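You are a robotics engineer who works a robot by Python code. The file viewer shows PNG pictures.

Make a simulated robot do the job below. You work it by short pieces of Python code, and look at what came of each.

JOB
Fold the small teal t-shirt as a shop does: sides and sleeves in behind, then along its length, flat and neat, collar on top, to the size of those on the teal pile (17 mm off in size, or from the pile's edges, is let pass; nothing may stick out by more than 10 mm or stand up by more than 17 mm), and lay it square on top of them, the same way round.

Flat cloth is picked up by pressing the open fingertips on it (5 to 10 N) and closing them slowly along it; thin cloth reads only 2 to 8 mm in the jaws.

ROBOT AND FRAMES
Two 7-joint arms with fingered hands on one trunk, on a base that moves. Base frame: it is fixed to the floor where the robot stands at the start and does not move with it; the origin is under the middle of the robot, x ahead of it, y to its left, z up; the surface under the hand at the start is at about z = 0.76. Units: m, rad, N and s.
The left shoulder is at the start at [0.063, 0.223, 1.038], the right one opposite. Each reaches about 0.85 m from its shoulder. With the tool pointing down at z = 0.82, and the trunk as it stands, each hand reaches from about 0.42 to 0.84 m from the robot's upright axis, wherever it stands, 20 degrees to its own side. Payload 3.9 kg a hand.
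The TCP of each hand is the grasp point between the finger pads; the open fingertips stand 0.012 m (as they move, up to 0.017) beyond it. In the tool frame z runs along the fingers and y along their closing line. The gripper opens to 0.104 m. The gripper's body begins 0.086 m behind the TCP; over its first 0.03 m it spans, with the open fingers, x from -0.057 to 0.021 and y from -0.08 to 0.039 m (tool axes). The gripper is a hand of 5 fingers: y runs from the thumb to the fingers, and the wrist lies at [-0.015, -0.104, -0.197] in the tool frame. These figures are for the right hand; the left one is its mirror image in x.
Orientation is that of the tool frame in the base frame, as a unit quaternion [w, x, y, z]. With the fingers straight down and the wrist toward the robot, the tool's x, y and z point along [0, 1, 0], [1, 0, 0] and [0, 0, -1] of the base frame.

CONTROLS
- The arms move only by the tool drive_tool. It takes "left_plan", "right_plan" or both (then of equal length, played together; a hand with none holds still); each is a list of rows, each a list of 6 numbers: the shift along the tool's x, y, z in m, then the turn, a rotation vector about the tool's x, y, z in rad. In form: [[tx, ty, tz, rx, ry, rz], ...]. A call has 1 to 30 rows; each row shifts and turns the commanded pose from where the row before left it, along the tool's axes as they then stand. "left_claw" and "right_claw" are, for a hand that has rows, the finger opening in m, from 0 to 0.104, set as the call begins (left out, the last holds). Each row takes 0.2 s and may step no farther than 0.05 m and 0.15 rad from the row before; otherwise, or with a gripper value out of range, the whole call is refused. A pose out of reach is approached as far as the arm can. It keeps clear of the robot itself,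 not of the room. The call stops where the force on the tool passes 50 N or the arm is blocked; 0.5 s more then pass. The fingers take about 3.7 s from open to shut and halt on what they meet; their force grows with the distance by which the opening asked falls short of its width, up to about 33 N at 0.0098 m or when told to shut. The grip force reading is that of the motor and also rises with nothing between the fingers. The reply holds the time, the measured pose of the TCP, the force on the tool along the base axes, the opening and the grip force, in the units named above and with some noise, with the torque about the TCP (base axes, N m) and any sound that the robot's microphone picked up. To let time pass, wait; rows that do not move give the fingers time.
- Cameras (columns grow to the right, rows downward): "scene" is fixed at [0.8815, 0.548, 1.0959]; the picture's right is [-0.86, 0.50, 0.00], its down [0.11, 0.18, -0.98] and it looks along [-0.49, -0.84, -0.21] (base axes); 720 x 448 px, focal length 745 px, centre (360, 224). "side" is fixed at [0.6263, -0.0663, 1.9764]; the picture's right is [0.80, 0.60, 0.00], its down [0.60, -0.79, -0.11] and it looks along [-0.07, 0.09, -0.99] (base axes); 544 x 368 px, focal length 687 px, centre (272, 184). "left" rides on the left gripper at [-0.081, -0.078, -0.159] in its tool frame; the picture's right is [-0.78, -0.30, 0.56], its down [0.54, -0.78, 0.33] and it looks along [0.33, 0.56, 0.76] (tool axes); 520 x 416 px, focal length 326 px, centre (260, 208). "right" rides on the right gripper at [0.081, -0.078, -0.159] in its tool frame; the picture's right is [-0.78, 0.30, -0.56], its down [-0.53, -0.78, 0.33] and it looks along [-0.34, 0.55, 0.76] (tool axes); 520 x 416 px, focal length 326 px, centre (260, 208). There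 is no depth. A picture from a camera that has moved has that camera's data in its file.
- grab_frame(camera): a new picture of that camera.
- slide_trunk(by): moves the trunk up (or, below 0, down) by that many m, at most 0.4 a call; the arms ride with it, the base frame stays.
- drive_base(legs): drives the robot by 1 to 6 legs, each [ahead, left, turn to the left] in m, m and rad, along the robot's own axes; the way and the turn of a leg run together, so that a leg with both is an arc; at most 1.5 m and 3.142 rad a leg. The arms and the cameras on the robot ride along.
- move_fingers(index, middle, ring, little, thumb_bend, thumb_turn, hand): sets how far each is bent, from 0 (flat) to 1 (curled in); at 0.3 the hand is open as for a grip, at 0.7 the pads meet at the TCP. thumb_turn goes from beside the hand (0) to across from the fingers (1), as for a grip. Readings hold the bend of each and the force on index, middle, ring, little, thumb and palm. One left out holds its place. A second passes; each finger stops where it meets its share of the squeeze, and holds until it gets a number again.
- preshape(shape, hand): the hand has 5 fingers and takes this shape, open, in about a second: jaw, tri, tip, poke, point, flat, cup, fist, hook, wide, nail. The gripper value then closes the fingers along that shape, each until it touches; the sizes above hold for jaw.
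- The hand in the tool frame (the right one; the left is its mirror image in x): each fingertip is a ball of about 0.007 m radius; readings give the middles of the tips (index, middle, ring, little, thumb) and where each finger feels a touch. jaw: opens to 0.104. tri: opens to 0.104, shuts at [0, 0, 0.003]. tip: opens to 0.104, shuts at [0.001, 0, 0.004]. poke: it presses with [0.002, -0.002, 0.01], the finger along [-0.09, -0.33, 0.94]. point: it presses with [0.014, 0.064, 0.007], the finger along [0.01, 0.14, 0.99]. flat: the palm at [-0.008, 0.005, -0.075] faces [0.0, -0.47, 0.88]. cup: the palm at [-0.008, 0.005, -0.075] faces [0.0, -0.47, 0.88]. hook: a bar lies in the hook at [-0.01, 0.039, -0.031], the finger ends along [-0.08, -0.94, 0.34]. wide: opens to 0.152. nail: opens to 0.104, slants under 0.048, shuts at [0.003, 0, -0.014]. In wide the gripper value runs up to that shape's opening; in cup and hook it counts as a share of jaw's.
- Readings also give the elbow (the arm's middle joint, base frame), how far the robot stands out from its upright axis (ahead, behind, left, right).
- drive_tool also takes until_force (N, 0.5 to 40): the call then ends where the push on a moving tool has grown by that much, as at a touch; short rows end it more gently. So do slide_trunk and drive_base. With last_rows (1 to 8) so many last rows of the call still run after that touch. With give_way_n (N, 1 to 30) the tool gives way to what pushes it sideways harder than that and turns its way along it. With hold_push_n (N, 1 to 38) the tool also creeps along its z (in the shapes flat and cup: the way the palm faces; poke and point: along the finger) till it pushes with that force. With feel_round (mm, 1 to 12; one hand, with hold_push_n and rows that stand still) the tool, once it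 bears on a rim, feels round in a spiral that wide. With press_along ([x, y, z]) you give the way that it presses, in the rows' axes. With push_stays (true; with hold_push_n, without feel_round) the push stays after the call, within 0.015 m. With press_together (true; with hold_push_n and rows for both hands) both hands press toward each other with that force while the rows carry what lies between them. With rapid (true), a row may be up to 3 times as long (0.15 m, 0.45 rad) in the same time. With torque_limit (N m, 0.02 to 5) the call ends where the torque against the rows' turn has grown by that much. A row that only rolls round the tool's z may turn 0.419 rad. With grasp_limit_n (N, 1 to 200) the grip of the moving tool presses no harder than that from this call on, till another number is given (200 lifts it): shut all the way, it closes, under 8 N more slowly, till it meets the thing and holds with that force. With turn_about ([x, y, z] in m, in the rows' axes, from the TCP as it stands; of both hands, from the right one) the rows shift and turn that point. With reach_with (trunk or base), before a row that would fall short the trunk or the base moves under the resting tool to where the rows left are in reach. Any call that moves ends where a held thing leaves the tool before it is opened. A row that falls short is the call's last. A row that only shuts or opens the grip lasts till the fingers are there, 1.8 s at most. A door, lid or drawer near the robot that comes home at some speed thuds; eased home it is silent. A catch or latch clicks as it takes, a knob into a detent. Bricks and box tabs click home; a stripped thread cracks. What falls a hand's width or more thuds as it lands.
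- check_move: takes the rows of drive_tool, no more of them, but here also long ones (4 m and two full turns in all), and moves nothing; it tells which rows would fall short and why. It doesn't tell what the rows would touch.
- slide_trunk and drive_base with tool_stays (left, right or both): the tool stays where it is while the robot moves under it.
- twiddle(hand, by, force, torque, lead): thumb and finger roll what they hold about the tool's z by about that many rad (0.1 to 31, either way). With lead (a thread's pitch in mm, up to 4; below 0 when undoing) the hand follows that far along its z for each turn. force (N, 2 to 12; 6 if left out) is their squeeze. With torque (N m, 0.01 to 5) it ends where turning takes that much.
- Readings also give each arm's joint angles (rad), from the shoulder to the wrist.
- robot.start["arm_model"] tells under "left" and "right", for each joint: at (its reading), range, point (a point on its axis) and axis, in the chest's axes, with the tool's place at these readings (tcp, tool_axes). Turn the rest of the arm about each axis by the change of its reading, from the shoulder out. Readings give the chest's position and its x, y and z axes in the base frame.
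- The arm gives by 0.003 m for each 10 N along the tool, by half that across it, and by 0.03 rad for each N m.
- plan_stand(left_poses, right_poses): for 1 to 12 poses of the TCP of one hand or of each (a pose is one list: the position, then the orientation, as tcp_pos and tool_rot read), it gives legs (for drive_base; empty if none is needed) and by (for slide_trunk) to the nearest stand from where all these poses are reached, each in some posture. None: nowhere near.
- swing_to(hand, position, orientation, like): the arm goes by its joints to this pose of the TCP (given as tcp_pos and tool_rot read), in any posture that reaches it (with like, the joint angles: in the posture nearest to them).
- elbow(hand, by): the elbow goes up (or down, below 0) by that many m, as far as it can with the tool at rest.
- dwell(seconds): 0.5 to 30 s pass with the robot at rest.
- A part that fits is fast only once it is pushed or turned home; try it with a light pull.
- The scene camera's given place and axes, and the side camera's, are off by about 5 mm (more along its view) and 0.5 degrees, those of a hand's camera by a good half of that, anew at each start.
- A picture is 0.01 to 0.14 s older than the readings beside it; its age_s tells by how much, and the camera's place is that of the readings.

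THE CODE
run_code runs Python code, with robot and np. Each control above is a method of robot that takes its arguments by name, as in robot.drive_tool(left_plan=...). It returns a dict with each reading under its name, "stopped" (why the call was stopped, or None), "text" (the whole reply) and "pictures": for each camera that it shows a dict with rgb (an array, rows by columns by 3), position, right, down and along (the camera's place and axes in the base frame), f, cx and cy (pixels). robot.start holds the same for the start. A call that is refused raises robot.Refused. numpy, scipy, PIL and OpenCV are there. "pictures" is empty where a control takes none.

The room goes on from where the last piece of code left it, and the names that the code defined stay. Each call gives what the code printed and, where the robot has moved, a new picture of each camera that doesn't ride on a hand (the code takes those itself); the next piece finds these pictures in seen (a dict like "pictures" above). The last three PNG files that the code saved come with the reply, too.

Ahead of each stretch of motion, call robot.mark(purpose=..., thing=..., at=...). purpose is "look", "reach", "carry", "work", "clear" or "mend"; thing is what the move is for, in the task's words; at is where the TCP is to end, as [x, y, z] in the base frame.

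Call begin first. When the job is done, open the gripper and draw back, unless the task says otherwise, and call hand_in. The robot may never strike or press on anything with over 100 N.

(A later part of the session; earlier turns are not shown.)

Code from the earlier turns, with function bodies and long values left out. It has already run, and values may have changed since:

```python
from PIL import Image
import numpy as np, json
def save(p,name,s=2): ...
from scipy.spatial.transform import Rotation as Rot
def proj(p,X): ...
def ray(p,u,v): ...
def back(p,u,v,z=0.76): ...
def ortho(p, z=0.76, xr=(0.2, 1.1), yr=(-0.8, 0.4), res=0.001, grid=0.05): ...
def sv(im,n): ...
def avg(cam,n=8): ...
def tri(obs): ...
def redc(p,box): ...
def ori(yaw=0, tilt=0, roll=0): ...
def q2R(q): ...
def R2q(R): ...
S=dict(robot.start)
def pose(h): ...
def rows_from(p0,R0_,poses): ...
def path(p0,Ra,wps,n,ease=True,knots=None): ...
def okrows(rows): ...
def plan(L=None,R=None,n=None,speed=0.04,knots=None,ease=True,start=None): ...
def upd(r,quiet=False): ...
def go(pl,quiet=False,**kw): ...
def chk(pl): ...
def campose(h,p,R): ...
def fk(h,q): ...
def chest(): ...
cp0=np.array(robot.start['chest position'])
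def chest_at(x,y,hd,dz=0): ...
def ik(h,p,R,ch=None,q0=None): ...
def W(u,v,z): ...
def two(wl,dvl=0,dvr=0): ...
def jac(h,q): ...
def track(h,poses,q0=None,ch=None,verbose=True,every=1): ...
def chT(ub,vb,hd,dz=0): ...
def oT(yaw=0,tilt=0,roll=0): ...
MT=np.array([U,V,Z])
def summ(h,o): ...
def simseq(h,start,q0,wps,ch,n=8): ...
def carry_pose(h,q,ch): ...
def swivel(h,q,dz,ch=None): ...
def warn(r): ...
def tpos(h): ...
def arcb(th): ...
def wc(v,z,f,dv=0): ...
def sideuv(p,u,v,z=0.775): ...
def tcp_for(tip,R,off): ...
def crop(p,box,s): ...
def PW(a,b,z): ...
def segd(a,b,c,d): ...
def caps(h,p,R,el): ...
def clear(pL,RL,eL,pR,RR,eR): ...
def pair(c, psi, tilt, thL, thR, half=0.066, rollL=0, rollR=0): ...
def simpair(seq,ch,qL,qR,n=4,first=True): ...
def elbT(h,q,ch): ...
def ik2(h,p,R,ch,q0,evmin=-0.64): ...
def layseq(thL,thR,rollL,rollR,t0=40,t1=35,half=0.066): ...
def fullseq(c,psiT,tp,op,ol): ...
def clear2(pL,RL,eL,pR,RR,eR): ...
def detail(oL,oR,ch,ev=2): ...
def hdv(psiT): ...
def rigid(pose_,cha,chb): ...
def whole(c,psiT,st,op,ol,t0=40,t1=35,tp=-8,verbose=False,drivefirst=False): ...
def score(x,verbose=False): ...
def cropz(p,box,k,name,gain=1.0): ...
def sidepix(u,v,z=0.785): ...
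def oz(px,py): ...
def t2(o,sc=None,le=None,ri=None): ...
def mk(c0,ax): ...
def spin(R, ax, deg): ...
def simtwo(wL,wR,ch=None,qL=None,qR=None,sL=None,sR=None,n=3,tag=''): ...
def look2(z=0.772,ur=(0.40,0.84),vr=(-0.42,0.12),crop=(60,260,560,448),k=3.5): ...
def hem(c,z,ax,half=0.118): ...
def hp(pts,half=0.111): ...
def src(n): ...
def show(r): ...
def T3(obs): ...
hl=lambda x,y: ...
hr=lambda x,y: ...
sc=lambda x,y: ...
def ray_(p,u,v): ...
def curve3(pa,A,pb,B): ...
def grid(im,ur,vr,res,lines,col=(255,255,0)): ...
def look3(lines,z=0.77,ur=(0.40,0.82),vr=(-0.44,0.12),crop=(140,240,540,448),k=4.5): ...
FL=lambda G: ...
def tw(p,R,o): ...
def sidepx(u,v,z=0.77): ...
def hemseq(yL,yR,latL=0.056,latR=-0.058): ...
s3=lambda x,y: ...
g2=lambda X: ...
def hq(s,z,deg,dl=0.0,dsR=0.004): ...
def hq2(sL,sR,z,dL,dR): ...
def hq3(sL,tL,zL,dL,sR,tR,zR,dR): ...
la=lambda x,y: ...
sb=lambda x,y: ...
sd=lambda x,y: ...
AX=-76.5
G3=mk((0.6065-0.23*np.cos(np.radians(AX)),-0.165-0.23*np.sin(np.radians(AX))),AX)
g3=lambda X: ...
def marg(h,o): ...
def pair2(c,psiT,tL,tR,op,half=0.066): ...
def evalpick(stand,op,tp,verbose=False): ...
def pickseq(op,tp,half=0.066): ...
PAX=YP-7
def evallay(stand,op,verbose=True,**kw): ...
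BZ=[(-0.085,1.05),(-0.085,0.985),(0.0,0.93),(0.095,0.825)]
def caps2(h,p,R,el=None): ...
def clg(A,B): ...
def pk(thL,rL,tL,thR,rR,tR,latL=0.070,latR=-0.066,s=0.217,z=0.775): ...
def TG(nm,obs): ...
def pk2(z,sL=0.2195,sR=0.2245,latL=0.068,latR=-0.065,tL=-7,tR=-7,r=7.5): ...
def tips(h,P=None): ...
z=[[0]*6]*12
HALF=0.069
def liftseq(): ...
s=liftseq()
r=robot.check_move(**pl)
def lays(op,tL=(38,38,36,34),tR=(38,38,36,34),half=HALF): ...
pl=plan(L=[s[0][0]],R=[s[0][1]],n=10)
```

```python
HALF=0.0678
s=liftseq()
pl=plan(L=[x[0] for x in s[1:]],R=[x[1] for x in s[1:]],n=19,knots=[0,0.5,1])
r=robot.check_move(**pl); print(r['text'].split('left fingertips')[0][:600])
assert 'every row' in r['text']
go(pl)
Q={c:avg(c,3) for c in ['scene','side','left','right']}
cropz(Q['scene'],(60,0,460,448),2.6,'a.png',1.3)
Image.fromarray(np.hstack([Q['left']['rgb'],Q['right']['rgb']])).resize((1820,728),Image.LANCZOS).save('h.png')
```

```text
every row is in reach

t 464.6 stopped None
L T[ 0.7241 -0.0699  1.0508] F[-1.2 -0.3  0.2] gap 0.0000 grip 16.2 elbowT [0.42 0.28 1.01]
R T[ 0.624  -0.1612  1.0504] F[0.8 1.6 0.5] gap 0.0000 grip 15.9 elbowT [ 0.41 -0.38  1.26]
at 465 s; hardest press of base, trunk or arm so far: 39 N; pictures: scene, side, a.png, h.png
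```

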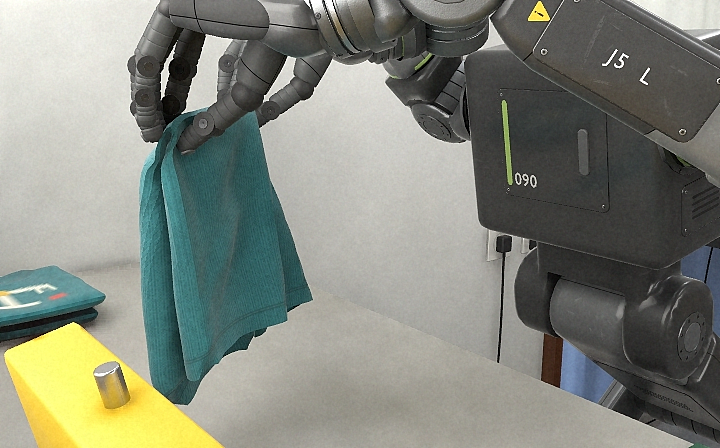

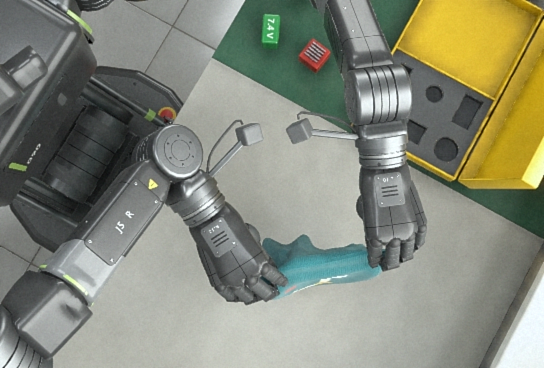

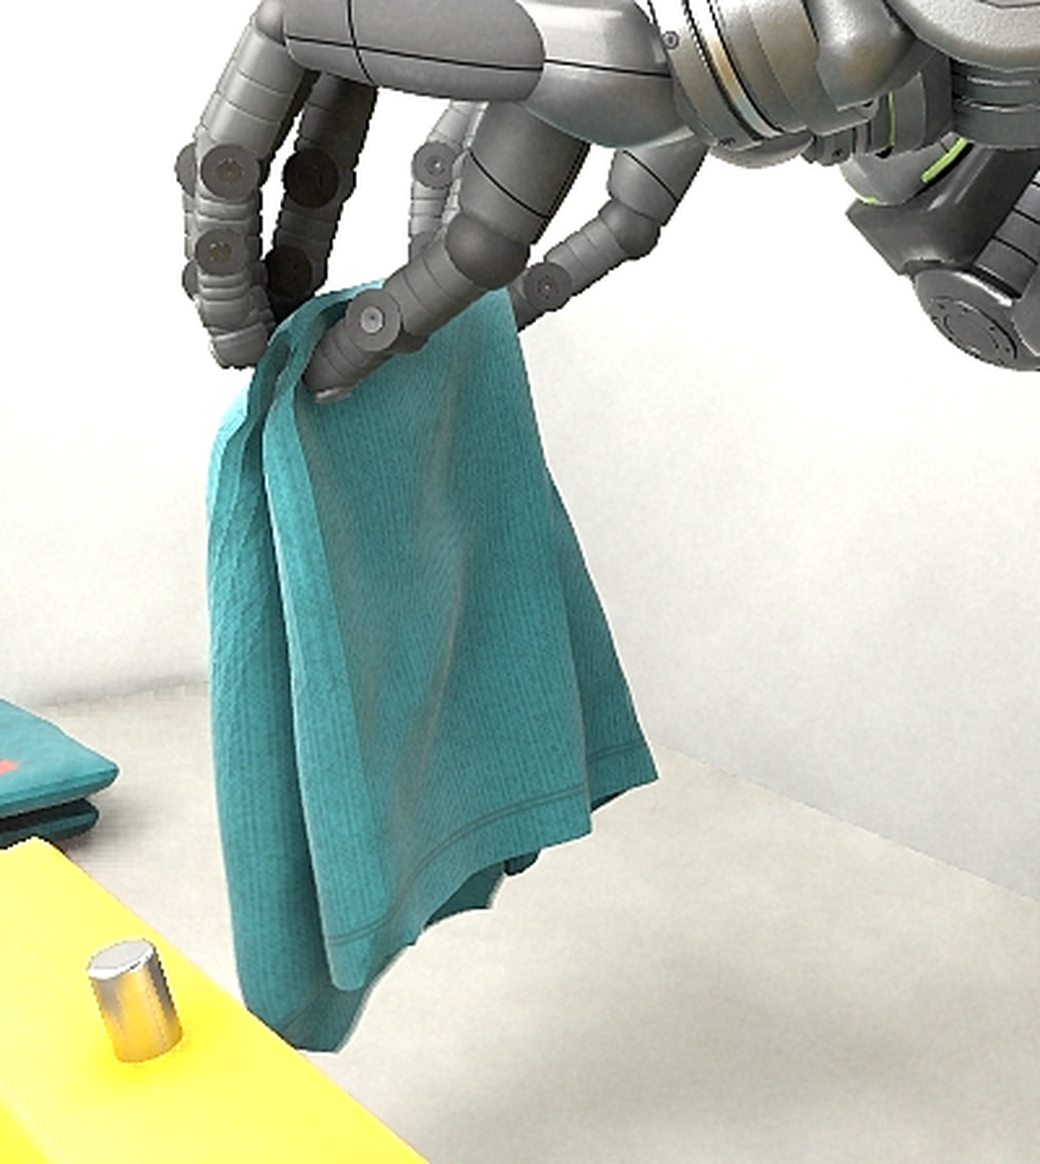

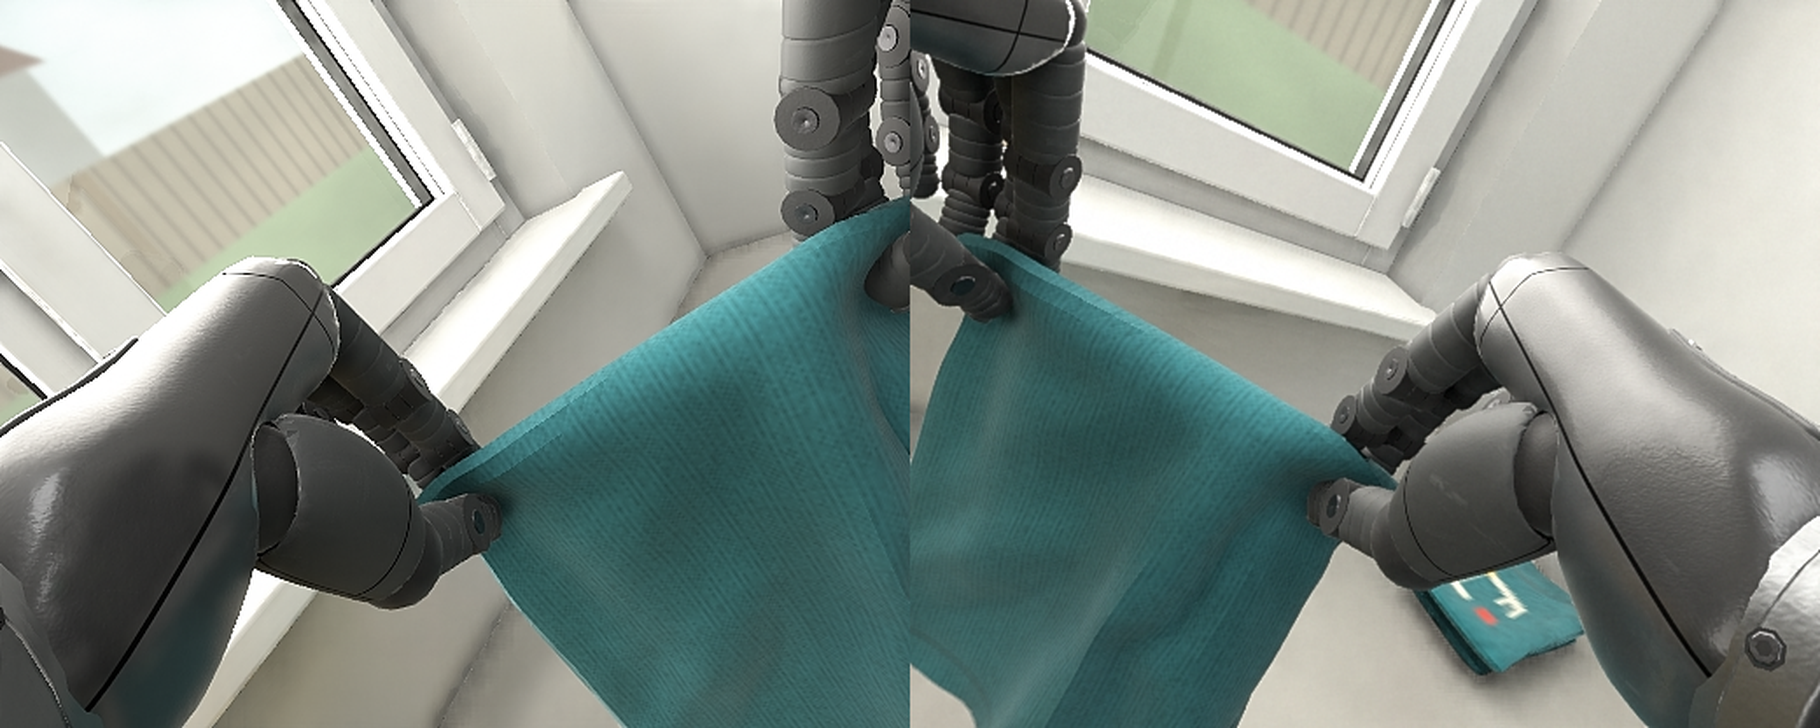

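```python
cropz(Q['side'],(230,205,410,325),8,'a.png',1.3)
cropz(Q['scene'],(120,90,340,420),4,'b.png',1.4)
```

```text
at 465 s; hardest press of base, trunk or arm so far: 39 N; pictures: a.png, b.png
```

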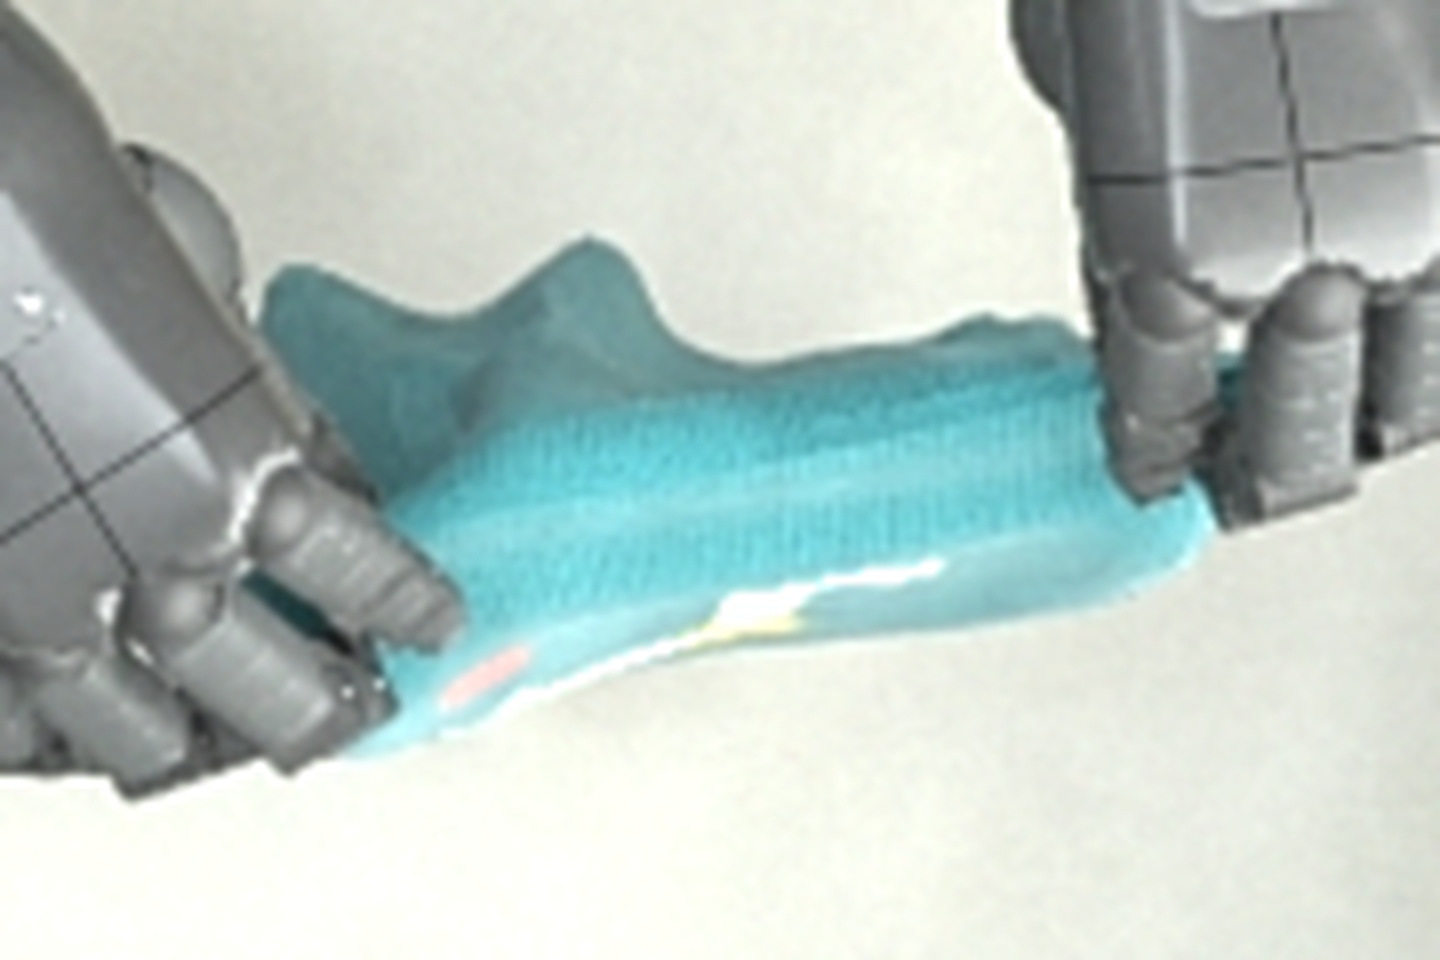

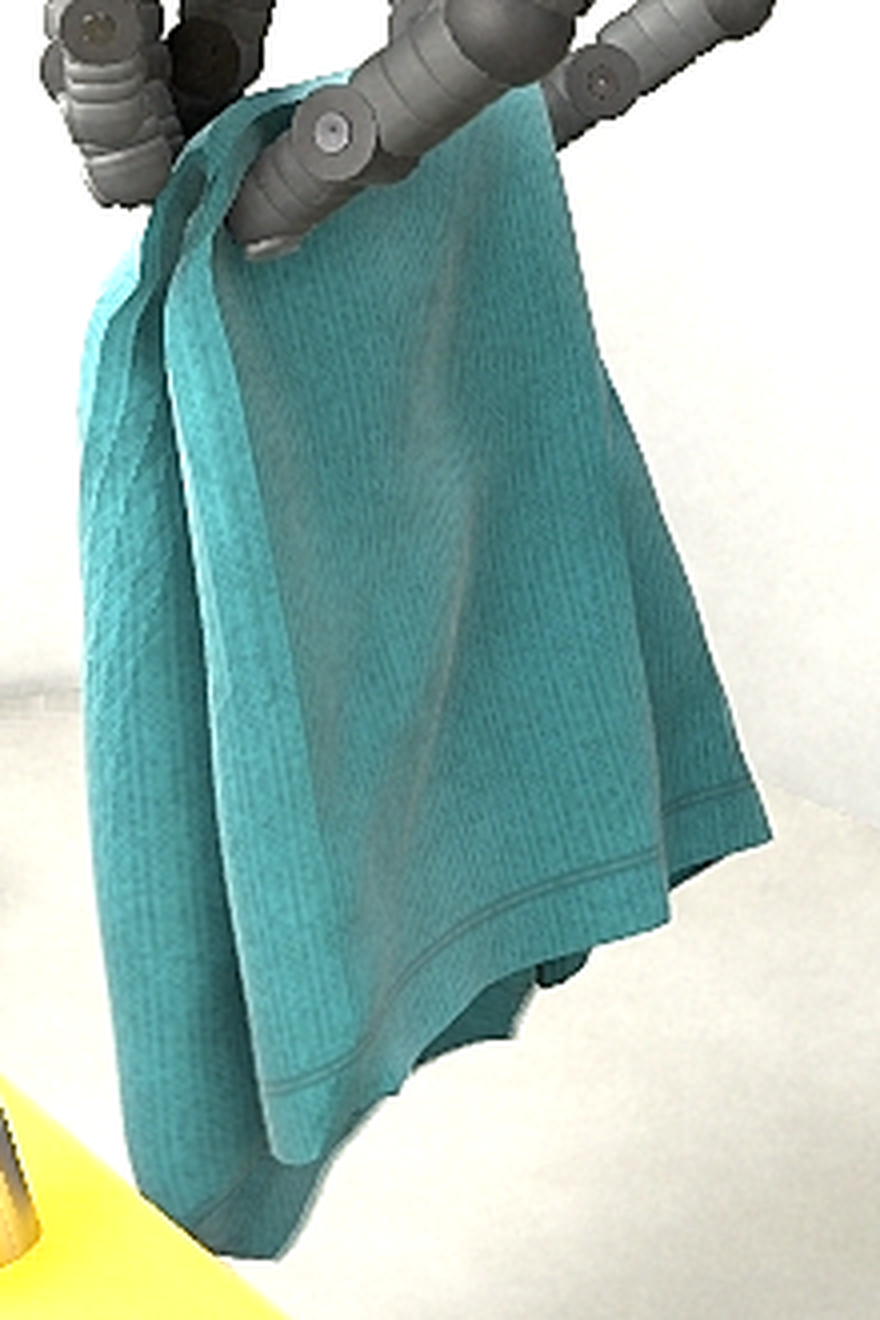

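```python
ch_now=chest(); print(S['robot x, y, heading'],ch_now[0],S['right_joint angles'],S['left_joint angles'])
x0,y0,h0=S['robot x, y, heading']; Rz0=Rot.from_euler('z',h0).as_matrix()
cpl=Rz0.T@(ch_now[0]-[x0,y0,0]); cRl=Rz0.T@ch_now[1]; print(cpl,cp0)
def chS(ub,vb,hd,dz=0):
    p=W(ub,vb,0); Rz=Rot.from_euler('z',7+hd,degrees=True).as_matrix(); return Rz@cpl+[p[0],p[1],dz],Rz@cRl
def evallay(stand,op,tL,tR,verbose=True,half=0.0665,bz=None):
    chb=chS(*stand); sL=rigid(pose('left'),ch_now,chb); sR=rigid(pose('right'),ch_now,chb)
    s=[pair2(PW(0,b,z),PAX,a,c,op,half) for (b,z),a,c in zip(bz or BZ,tL,tR)]
    oL,eL,qL=simseq('left',sL,np.array(S['left_joint angles']),[x[0] for x in s],chb,3); oR,eR,qR=simseq('right',sR,np.array(S['right_joint angles']),[x[1] for x in s],chb,3)
    cs=[clg(*x) for x in s]; k=int(np.argmin([c[0] for c in cs]))
    if verbose: print(stand,op,tL,tR,'cl %.3f %s %s'%cs[k],k,'\n   ',summ('left',oL),np.round(oL[5][0],1),np.round(oL[-1][0],1),'\n   ',summ('right',oR),np.round(oR[5][0],1),np.round(oR[-1][0],1))
    return oL,oR
for stand in [(0.187,-0.226,-41),(0.187,-0.28,-36),(0.187,-0.31,-33),(0.187,-0.28,-36,0.05),(0.16,-0.31,-38,0.03)]:
    for op,tL,tR in [((6,4,12,0),(40,40,38,36),(32,32,30,28)),((4,2,14,-4),(44,44,42,40),(28,28,26,24))]:
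        evallay(stand,op,tL,tR)
```

```text
[0.1233, -0.1247, 0.116] [ 0.1436 -0.1226  1.0477] [2.505, 0.096, -1.916, 1.936, 1.126, -1.801, 2.313] [1.574, 0.709, -0.948, 1.62, 1.559, -0.822, -0.051]
[ 2.04066287e-02 -2.63635484e-04  1.04770000e+00] [ 2.5400e-02 -3.0000e-04  1.0449e+00]
(0.187, -0.226, -41) (6, 4, 12, 0) (40, 40, 38, 36) (32, 32, 30, 28) cl -0.016 cam cam 3 
    l err 0.001 minmargin j4 0.09 q4min 0.13 elb zmin 0.887 (u 0.67) v[-0.30,-0.08] [ 1.7  0.2 -0.8  0.4  2.  -1.  -1.1] [ 1.   0.7 -0.7  1.2  2.  -0.9 -1. ] 
    r err 0.000 minmargin j2 0.01 q4min 1.07 elb zmin 1.054 (u 0.40) v[-0.60,-0.52] [ 2.2 -0.1 -2.1  1.1  1.1 -1.6  1.9] [ 1.8 -0.4 -2.   1.2  0.9 -1.9  2.2]
(0.187, -0.226, -41) (4, 2, 14, -4) (44, 44, 42, 40) (28, 28, 26, 24) cl -0.008 cam cam 3 
    l err 0.000 minmargin j4 0.34 q4min 0.37 elb zmin 0.874 (u 0.66) v[-0.28,-0.07] [ 1.6  0.2 -0.7  0.5  2.  -1.  -1.1] [ 1.   0.7 -0.6  1.2  2.1 -0.9 -1. ] 
    r err 0.000 minmargin j2 0.00 q4min 0.88 elb zmin 1.037 (u 0.40) v[-0.60,-0.51] [ 2.2 -0.2 -2.1  1.   1.2 -1.7  1.8] [ 1.8 -0.4 -1.9  1.   0.9 -2.   2.1]
(0.187, -0.28, -36) (6, 4, 12, 0) (40, 40, 38, 36) (32, 32, 30, 28) cl -0.016 cam cam 3 
    l err 0.000 minmargin j4 0.48 q4min 0.51 elb zmin 0.886 (u 0.65) v[-0.28,-0.09] [ 1.6  0.2 -0.8  0.6  2.  -1.  -1. ] [ 1.   0.7 -0.7  1.2  2.1 -1.  -1. ] 
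    r err 0.028 minmargin j2 0.01 q4min 1.22 elb zmin 1.096 (u 0.42) v[-0.64,-0.55] [ 2.3 -0.1 -2.1  1.3  1.2 -1.7  2. ] [ 2.  -0.4 -2.1  1.3  1.2 -1.9  2.4]
(0.187, -0.28, -36) (4, 2, 14, -4) (44, 44, 42, 40) (28, 28, 26, 24) cl -0.008 cam cam 3 
    l err 0.000 minmargin j4 0.56 q4min 0.60 elb zmin 0.873 (u 0.64) v[-0.27,-0.09] [ 1.5  0.2 -0.7  0.7  2.  -1.  -1. ] [ 1.   0.7 -0.6  1.2  2.1 -1.  -1.1] 
    r err 0.050 minmargin j2 0.07 q4min 1.06 elb zmin 1.101 (u 0.42) v[-0.64,-0.56] [ 2.2 -0.1 -2.1  1.1  1.2 -1.8  1.9] [ 2.  -0.3 -2.1  1.3  1.3 -1.9  2.3]
(0.187, -0.31, -33) (6, 4, 12, 0) (40, 40, 38, 36) (32, 32, 30, 28) cl -0.016 cam cam 3 
    l err 0.000 minmargin j4 0.55 q4min 0.59 elb zmin 0.885 (u 0.64) v[-0.29,-0.10] [ 1.6  0.2 -0.8  0.7  2.  -1.  -1. ] [ 1.1  0.7 -0.7  1.2  2.1 -1.  -1. ] 
    r err 0.029 minmargin j2 0.00 q4min 1.25 elb zmin 1.094 (u 0.44) v[-0.67,-0.56] [ 2.3 -0.1 -2.1  1.3  1.2 -1.8  2.1] [ 2.  -0.4 -2.1  1.3  1.2 -1.9  2.4]
(0.187, -0.31, -33) (4, 2, 14, -4) (44, 44, 42, 40) (28, 28, 26, 24) cl -0.008 cam cam 3 
    l err 0.000 minmargin j4 0.62 q4min 0.66 elb zmin 0.873 (u 0.63) v[-0.28,-0.10] [ 1.5  0.2 -0.7  0.7  2.  -1.  -1. ] [ 1.   0.7 -0.6  1.2  2.1 -1.  -1.1] 
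    r err 0.052 minmargin j2 0.07 q4min 1.13 elb zmin 1.099 (u 0.43) v[-0.66,-0.58] [ 2.2 -0.1 -2.1  1.2  1.3 -1.8  2. ] [ 2.  -0.3 -2.1  1.3  1.3 -1.9  2.4]
(0.187, -0.28, -36, 0.05) (6, 4, 12, 0) (40, 40, 38, 36) (32, 32, 30, 28) cl -0.016 cam cam 3 
    l err 0.000 minmargin j4 0.56 q4min 0.59 elb zmin 0.916 (u 0.64) v[-0.27,-0.10] [ 1.5  0.2 -0.8  0.6  2.  -1.  -1.1] [ 1.   0.7 -0.7  1.2  2.1 -1.  -1.1] 
    r err 0.027 minmargin j6 0.03 q4min 1.19 elb zmin 1.071 (u 0.42) v[-0.64,-0.56] [ 2.2 -0.1 -2.2  1.3  1.1 -1.7  2.1] [ 1.7 -0.4 -2.   1.2  0.9 -2.   2.3]
(0.187, -0.28, -36, 0.05) (4, 2, 14, -4) (44, 44, 42, 40) (28, 28, 26, 24) cl -0.008 cam cam 3 
    l err 0.000 minmargin j4 0.60 q4min 0.63 elb zmin 0.905 (u 0.63) v[-0.27,-0.10] [ 1.5  0.2 -0.7  0.6  2.  -1.  -1.1] [ 0.9  0.6 -0.6  1.1  2.1 -1.  -1.2] 
    r err 0.025 minmargin j6 0.02 q4min 1.09 elb zmin 1.072 (u 0.42) v[-0.64,-0.56] [ 2.1 -0.1 -2.1  1.2  1.2 -1.8  2. ] [ 1.7 -0.4 -2.   1.1  1.  -2.   2.3]
(0.16, -0.31, -38, 0.03) (6, 4, 12, 0) (40, 40, 38, 36) (32, 32, 30, 28) cl -0.016 cam cam 3 
    l err 0.000 minmargin j4 0.55 q4min 0.59 elb zmin 0.912 (u 0.62) v[-0.29,-0.11] [ 1.5  0.3 -0.8  0.6  2.  -1.1 -1. ] [ 1.   0.8 -0.6  1.1  2.2 -1.1 -1.2] 
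    r err 0.078 minmargin j2 0.02 q4min 1.03 elb zmin 1.078 (u 0.39) v[-0.66,-0.59] [ 2.2 -0.3 -2.1  1.1  1.1 -1.7  2. ] [ 1.8 -0.4 -2.   1.2  1.  -1.9  2.3]
(0.16, -0.31, -38, 0.03) (4, 2, 14, -4) (44, 44, 42, 40) (28, 28, 26, 24) cl -0.008 cam cam 3 
    l err 0.000 minmargin j4 0.61 q4min 0.65 elb zmin 0.901 (u 0.62) v[-0.28,-0.11] [ 1.5  0.3 -0.7  0.7  2.1 -1.  -1.1] [ 0.9  0.7 -0.6  1.1  2.2 -1.1 -1.2] 
    r err 0.089 minmargin j2 0.03 q4min 0.84 elb zmin 1.091 (u 0.39) v[-0.66,-0.59] [ 2.1 -0.3 -2.1  0.9  1.2 -1.7  1.9] [ 1.8 -0.4 -2.1  1.2  1.1 -1.9  2.3]
at 465 s; hardest press of base, trunk or arm so far: 39 N; pictures: none, as the robot has not moved
```

```python
for stand in [(0.187,-0.226,-41),(0.187,-0.25,-38),(0.187,-0.25,-38,0.05)]:
    for op,tL,tR in [((5,14,4,1),(40,40,38,36),(32,32,30,28)),((2,18,2,-2),(42,42,40,38),(30,30,28,26)),((2,16,3,4),(40,40,38,36),(35,35,33,30))]:
        evallay(stand,op,tL,tR)
```

```text
(0.187, -0.226, -41) (5, 14, 4, 1) (40, 40, 38, 36) (32, 32, 30, 28) cl -0.015 cam cam 3 
    l err 0.000 minmargin j4 0.66 q4min 0.69 elb zmin 0.888 (u 0.66) v[-0.25,-0.05] [ 1.6  0.3 -0.8  0.8  1.8 -0.8 -0.8] [ 1.   0.8 -0.7  1.4  1.9 -0.7 -0.9] 
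    r err 0.000 minmargin j2 0.04 q4min 1.28 elb zmin 1.102 (u 0.39) v[-0.61,-0.53] [ 2.2 -0.  -2.1  1.3  1.  -1.5  1.9] [ 2.  -0.4 -2.1  1.4  1.  -1.7  2.3]
(0.187, -0.226, -41) (2, 18, 2, -2) (42, 42, 40, 38) (30, 30, 28, 26) cl -0.020 cam cam 3 
    l err 0.000 minmargin j2 0.73 q4min 0.86 elb zmin 0.886 (u 0.66) v[-0.23,-0.04] [ 1.5  0.3 -0.9  0.9  1.7 -0.7 -0.7] [ 1.   0.8 -0.7  1.5  1.9 -0.6 -0.8] 
    r err 0.000 minmargin j2 0.06 q4min 1.27 elb zmin 1.107 (u 0.39) v[-0.61,-0.53] [ 2.2  0.  -2.1  1.3  1.  -1.5  1.8] [ 2.  -0.3 -2.1  1.4  1.1 -1.7  2.2]
(0.187, -0.226, -41) (2, 16, 3, 4) (40, 40, 38, 36) (35, 35, 33, 30) cl -0.012 cam cam 3 
    l err 0.000 minmargin j2 0.71 q4min 0.81 elb zmin 0.892 (u 0.66) v[-0.24,-0.04] [ 1.5  0.3 -0.9  0.9  1.7 -0.7 -0.7] [ 1.   0.8 -0.8  1.5  1.9 -0.6 -0.8] 
    r err 0.000 minmargin j2 0.07 q4min 1.38 elb zmin 1.102 (u 0.39) v[-0.62,-0.54] [ 2.3  0.  -2.1  1.4  0.9 -1.5  2. ] [ 2.  -0.3 -2.1  1.4  1.  -1.7  2.4]
(0.187, -0.25, -38) (5, 14, 4, 1) (40, 40, 38, 36) (32, 32, 30, 28) cl -0.015 cam cam 3 
    l err 0.000 minmargin j2 0.66 q4min 0.73 elb zmin 0.886 (u 0.65) v[-0.25,-0.06] [ 1.5  0.3 -0.8  0.8  1.8 -0.8 -0.8] [ 1.   0.8 -0.7  1.4  1.9 -0.8 -0.9] 
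    r err 0.000 minmargin j2 0.04 q4min 1.36 elb zmin 1.103 (u 0.41) v[-0.63,-0.54] [ 2.3  0.  -2.1  1.4  1.  -1.6  2. ] [ 2.  -0.4 -2.1  1.4  1.1 -1.8  2.3]
(0.187, -0.25, -38) (2, 18, 2, -2) (42, 42, 40, 38) (30, 30, 28, 26) cl -0.020 cam cam 3 
    l err 0.000 minmargin j2 0.71 q4min 0.89 elb zmin 0.883 (u 0.65) v[-0.23,-0.04] [ 1.5  0.3 -0.9  0.9  1.7 -0.7 -0.7] [ 1.   0.8 -0.7  1.5  1.9 -0.6 -0.9] 
    r err 0.000 minmargin j2 0.06 q4min 1.35 elb zmin 1.108 (u 0.41) v[-0.63,-0.54] [ 2.3  0.  -2.1  1.4  1.  -1.5  1.9] [ 2.  -0.3 -2.1  1.4  1.1 -1.7  2.3]
(0.187, -0.25, -38) (2, 16, 3, 4) (40, 40, 38, 36) (35, 35, 33, 30) cl -0.012 cam cam 3 
    l err 0.000 minmargin j2 0.70 q4min 0.84 elb zmin 0.889 (u 0.65) v[-0.24,-0.05] [ 1.5  0.3 -0.9  0.9  1.8 -0.7 -0.7] [ 1.   0.8 -0.8  1.5  1.9 -0.7 -0.8] 
    r err 0.000 minmargin j2 0.07 q4min 1.46 elb zmin 1.104 (u 0.41) v[-0.64,-0.55] [ 2.3  0.1 -2.1  1.5  0.9 -1.5  2.1] [ 2.  -0.3 -2.1  1.5  1.  -1.8  2.4]
(0.187, -0.25, -38, 0.05) (5, 14, 4, 1) (40, 40, 38, 36) (32, 32, 30, 28) cl -0.015 cam cam 3 
    l err 0.000 minmargin j2 0.68 q4min 0.79 elb zmin 0.913 (u 0.64) v[-0.24,-0.06] [ 1.5  0.3 -0.8  0.8  1.9 -0.8 -0.9] [ 0.9  0.7 -0.7  1.3  2.  -0.7 -1.1] 
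    r err 0.000 minmargin j2 0.02 q4min 1.33 elb zmin 1.116 (u 0.41) v[-0.63,-0.53] [ 2.2  0.  -2.2  1.4  1.  -1.5  2.1] [ 1.9 -0.4 -2.2  1.3  1.  -1.7  2.4]
(0.187, -0.25, -38, 0.05) (2, 18, 2, -2) (42, 42, 40, 38) (30, 30, 28, 26) cl -0.020 cam cam 3 
    l err 0.000 minmargin j2 0.72 q4min 0.94 elb zmin 0.908 (u 0.64) v[-0.23,-0.05] [ 1.4  0.3 -0.8  0.9  1.8 -0.7 -0.8] [ 0.9  0.7 -0.7  1.4  1.9 -0.6 -1. ] 
    r err 0.000 minmargin j2 0.03 q4min 1.35 elb zmin 1.122 (u 0.41) v[-0.64,-0.54] [ 2.2  0.  -2.2  1.4  1.  -1.5  2. ] [ 1.9 -0.4 -2.2  1.3  1.  -1.7  2.3]
(0.187, -0.25, -38, 0.05) (2, 16, 3, 4) (40, 40, 38, 36) (35, 35, 33, 30) cl -0.012 cam cam 3 
    l err 0.000 minmargin j2 0.71 q4min 0.89 elb zmin 0.914 (u 0.64) v[-0.23,-0.05] [ 1.4  0.3 -0.9  0.9  1.8 -0.7 -0.8] [ 0.9  0.7 -0.7  1.4  1.9 -0.6 -1. ] 
    r err 0.000 minmargin j2 0.04 q4min 1.40 elb zmin 1.116 (u 0.41) v[-0.64,-0.54] [ 2.2  0.  -2.2  1.5  0.9 -1.5  2.2] [ 1.9 -0.4 -2.2  1.4  0.9 -1.7  2.4]
at 465 s; hardest press of base, trunk or arm so far: 39 N; pictures: none, as the robot has not moved
```

```python
OP2=(6,12,8,2.5); HALF=0.0662
evallay((0.187,-0.255,-38),OP2,(40,40,38,36),(35,35,33,30))
T=pair2(W(0.675,-0.115,1.05),-47,36,33,OP2,HALF); print(clg(*T))
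pl=plan(L=[T[0]],R=[T[1]],n=6)
r=robot.check_move(**pl); print(r['text'].split('left fingertips')[0][:600])
assert 'every row' in r['text']
robot.mark(purpose='mend',thing='flute in the hanging teal t-shirt',at=T[1][0].tolist())
go(pl)
Q={c:avg(c,3) for c in ['scene','side','left','right']}
cropz(Q['side'],(230,205,410,325),8,'a.png',1.3)
cropz(Q['scene'],(120,90,340,420),4,'b.png',1.4)
```

```text
(0.187, -0.255, -38) (6, 12, 8, 2.5) (40, 40, 38, 36) (35, 35, 33, 30) cl -0.004 cam cam 3 
    l err 0.000 minmargin j4 0.55 q4min 0.59 elb zmin 0.885 (u 0.65) v[-0.27,-0.07] [ 1.6  0.2 -0.8  0.7  1.9 -0.9 -0.9] [ 1.   0.7 -0.7  1.3  2.  -0.9 -1. ] 
    r err 0.000 minmargin j2 0.01 q4min 1.37 elb zmin 1.098 (u 0.41) v[-0.63,-0.54] [ 2.3 -0.  -2.1  1.4  1.  -1.6  2. ] [ 2.  -0.4 -2.1  1.4  1.1 -1.8  2.4]
(np.float64(-0.0046694878412243054), 'cam', 'cam')
every row is in reach

t 466.7 stopped None
L T[ 0.7235 -0.0695  1.0495] F[-0.5  0.3 -0.3] gap 0.0000 grip 16.1 elbowT [0.43 0.27 1.  ]
R T[ 0.6263 -0.1602  1.0502] F[0.1 1.2 0.8] gap 0.0000 grip 16.3 elbowT [ 0.41 -0.35  1.26]
at 467 s; hardest press of base, trunk or arm so far: 39 N; pictures: scene, side, a.png, b.png
```

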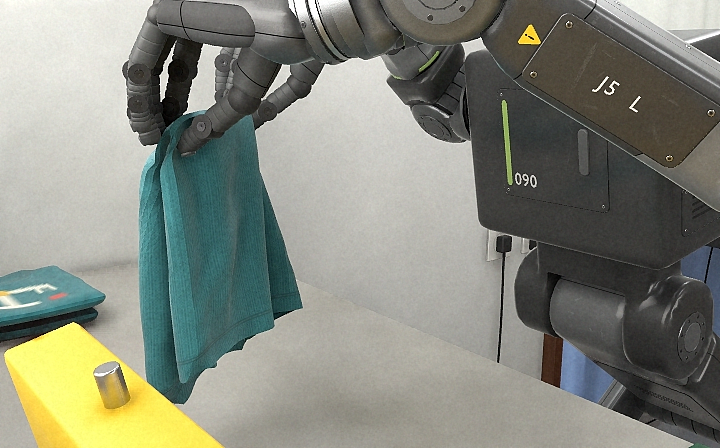

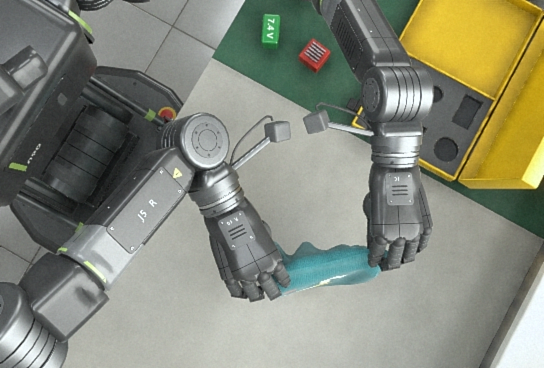

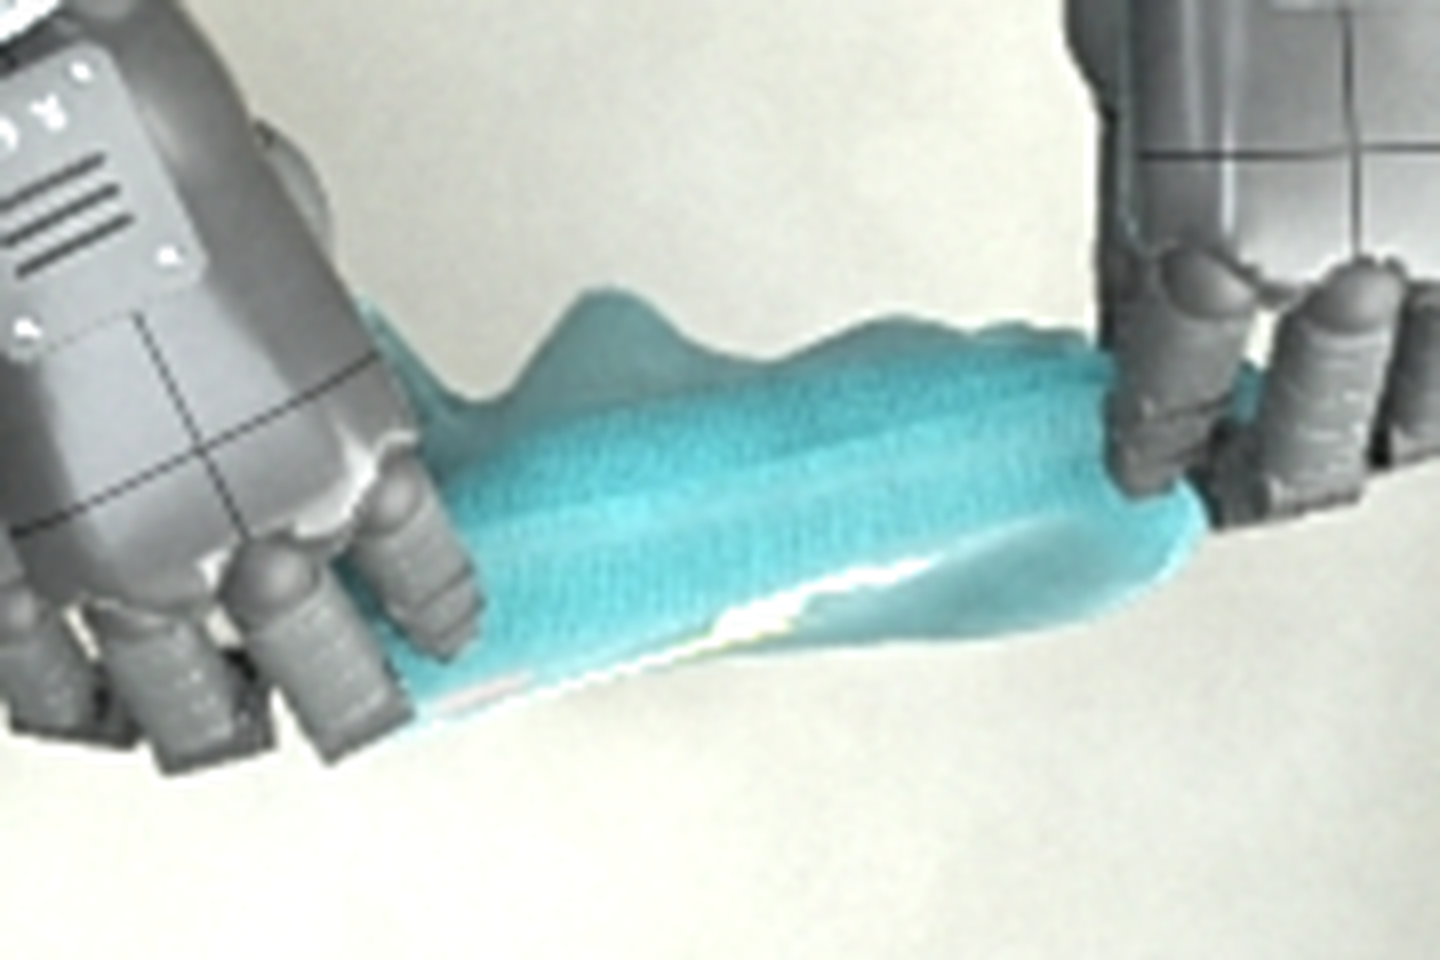

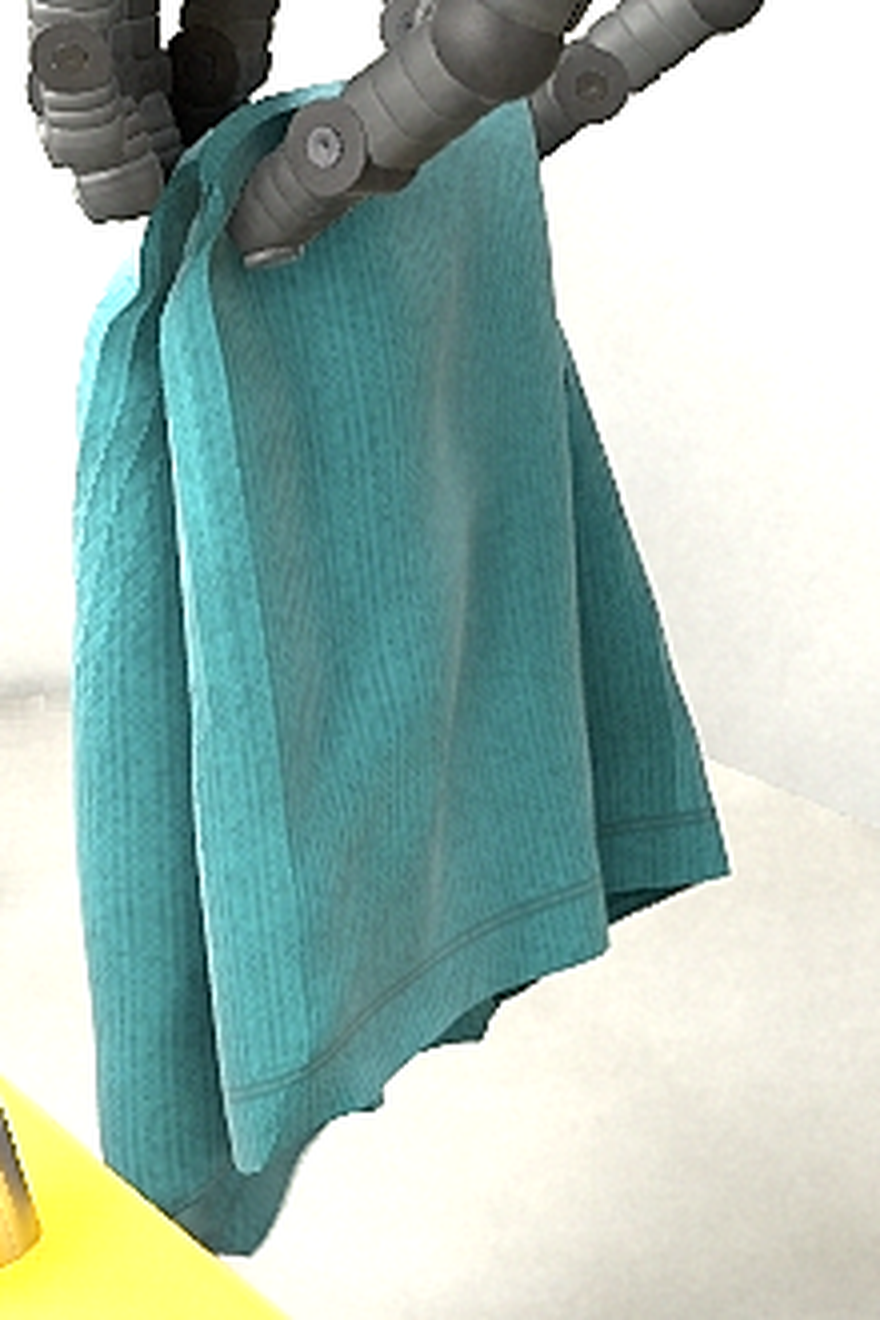

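```python
ub,vb=(MT@np.array([x0,y0,0]))[:2]; print(ub,vb)
def onv(p,x,y,v):
    d=MT@ray(p,x,y); o=MT@p['position']; t=(v-o[1])/d[1]; return o+t*d
for nm,(x,y),offs in [('left disc centre',(690,335),(0.08,0.10,0.12)),('left disc front',(632,320),(0.06,0.08,0.10)),('right cheek front',(515,290),(-0.08,-0.10,-0.12)),('right cheek bottom',(540,332),(-0.08,-0.10,-0.12)),('chest bottom right',(480,225),(-0.13,-0.15)),('link front',(610,385),(0,-0.05))]:
    print(nm,[np.round(onv(Q['scene'],x,y,vb+o)-[ub,vb,0],3).tolist() for o in offs])
cropz(Q['scene'],(440,200,720,448),4,'a.png',1.6)
# hanging ends: intersect with the vertical plane through the grips, shifted forward by d
pc=(pose('left')[0]+pose('right')[0])/2; fd=hdv(-47); ld=hdv(43)
for nm,(x,y) in [('far collar tip',(240,1255)),('far shoulder',(105,1165)),('far hem',(250,1172)),('near hem',(730,875)),('near collar tip',(482,1040))]:
    d=ray(Q['scene'],120+x/4,90+y/4); o=Q['scene']['position']
    out=[]
    for lat in ((0.046,) if nm=='far collar tip' else (0.08,) if nm.startswith('far') else (-0.075,) if nm=='near hem' else (-0.055,)):
        t=(lat-(o-pc)@ld)/(d@ld); X=o+t*d-pc; out.append(np.round([X@fd,X@ld,X[2]],3).tolist())
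    print(nm,out)
```

```text
0.10718383337475311 -0.13879699515152755
left disc centre [[-0.109, 0.08, 0.733], [-0.071, 0.1, 0.748], [-0.032, 0.12, 0.762]]
left disc front [[0.003, 0.06, 0.773], [0.035, 0.08, 0.785], [0.067, 0.1, 0.798]]
right cheek front [[0.069, -0.08, 0.791], [0.045, -0.1, 0.782], [0.022, -0.12, 0.772]]
right cheek bottom [[0.01, -0.08, 0.717], [-0.015, -0.1, 0.705], [-0.04, -0.12, 0.694]]
chest bottom right [[0.089, -0.13, 0.877], [0.068, -0.15, 0.871]]
link front [[-0.052, 0.0, 0.646], [-0.129, -0.05, 0.607]]
far collar tip [[0.017, 0.046, -0.222]]
far shoulder [[0.028, 0.08, -0.189]]
far hem [[-0.002, 0.08, -0.188]]
near hem [[-0.055, -0.075, -0.178]]
near collar tip [[-0.0, -0.055, -0.215]]
at 467 s; hardest press of base, trunk or arm so far: 39 N; pictures: a.png
```

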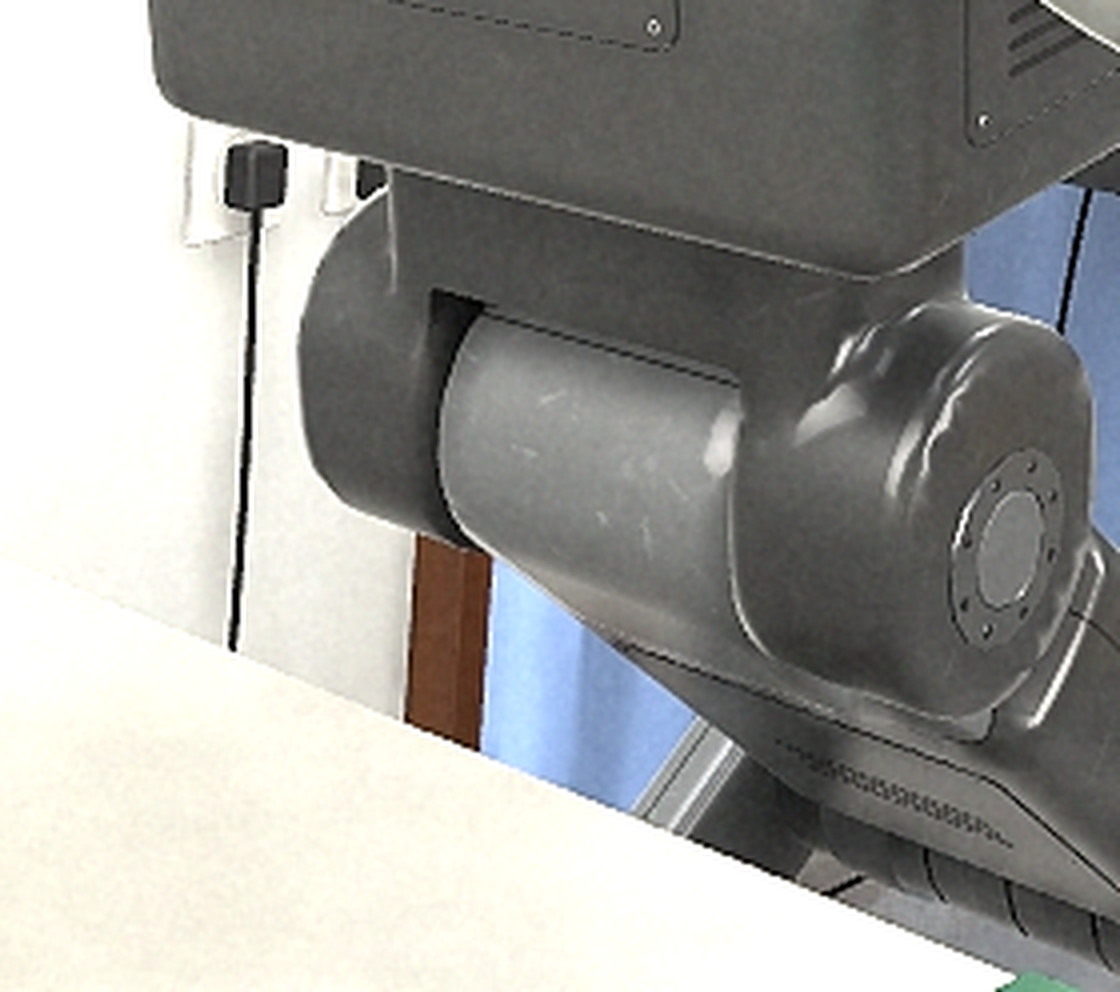

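```python
import linecache
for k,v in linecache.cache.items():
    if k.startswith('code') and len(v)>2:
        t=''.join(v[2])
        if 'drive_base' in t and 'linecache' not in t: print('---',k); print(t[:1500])
p,R=pose('left'); th=p+R.apply(S['left_fingertips'][4]); print((proj(Q['scene'],th)-[120,90])*4)
```

```text
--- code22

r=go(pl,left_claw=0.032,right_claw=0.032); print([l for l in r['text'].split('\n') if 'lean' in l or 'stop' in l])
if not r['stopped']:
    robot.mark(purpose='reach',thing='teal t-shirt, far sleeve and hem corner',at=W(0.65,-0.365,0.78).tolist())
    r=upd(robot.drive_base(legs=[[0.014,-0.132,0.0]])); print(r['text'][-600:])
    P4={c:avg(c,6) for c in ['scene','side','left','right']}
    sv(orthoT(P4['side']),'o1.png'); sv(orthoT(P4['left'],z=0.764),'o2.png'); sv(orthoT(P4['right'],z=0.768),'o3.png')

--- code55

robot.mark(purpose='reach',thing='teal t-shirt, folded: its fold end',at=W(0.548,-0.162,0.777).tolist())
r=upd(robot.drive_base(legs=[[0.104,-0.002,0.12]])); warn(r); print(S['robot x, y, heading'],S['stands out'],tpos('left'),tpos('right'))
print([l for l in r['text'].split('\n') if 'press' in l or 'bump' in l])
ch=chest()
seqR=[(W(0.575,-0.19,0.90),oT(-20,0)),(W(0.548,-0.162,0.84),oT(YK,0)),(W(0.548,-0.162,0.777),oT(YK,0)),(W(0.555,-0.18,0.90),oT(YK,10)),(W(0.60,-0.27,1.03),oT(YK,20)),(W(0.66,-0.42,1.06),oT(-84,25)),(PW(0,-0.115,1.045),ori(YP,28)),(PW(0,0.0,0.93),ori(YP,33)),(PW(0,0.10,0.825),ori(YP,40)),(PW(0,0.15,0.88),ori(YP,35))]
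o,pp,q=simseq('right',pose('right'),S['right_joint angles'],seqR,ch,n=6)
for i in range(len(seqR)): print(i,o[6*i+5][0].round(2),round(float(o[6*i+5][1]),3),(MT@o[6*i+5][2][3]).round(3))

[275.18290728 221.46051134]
at 467 s; hardest press of base, trunk or arm so far: 39 N; pictures: none, as the robot has not moved
```

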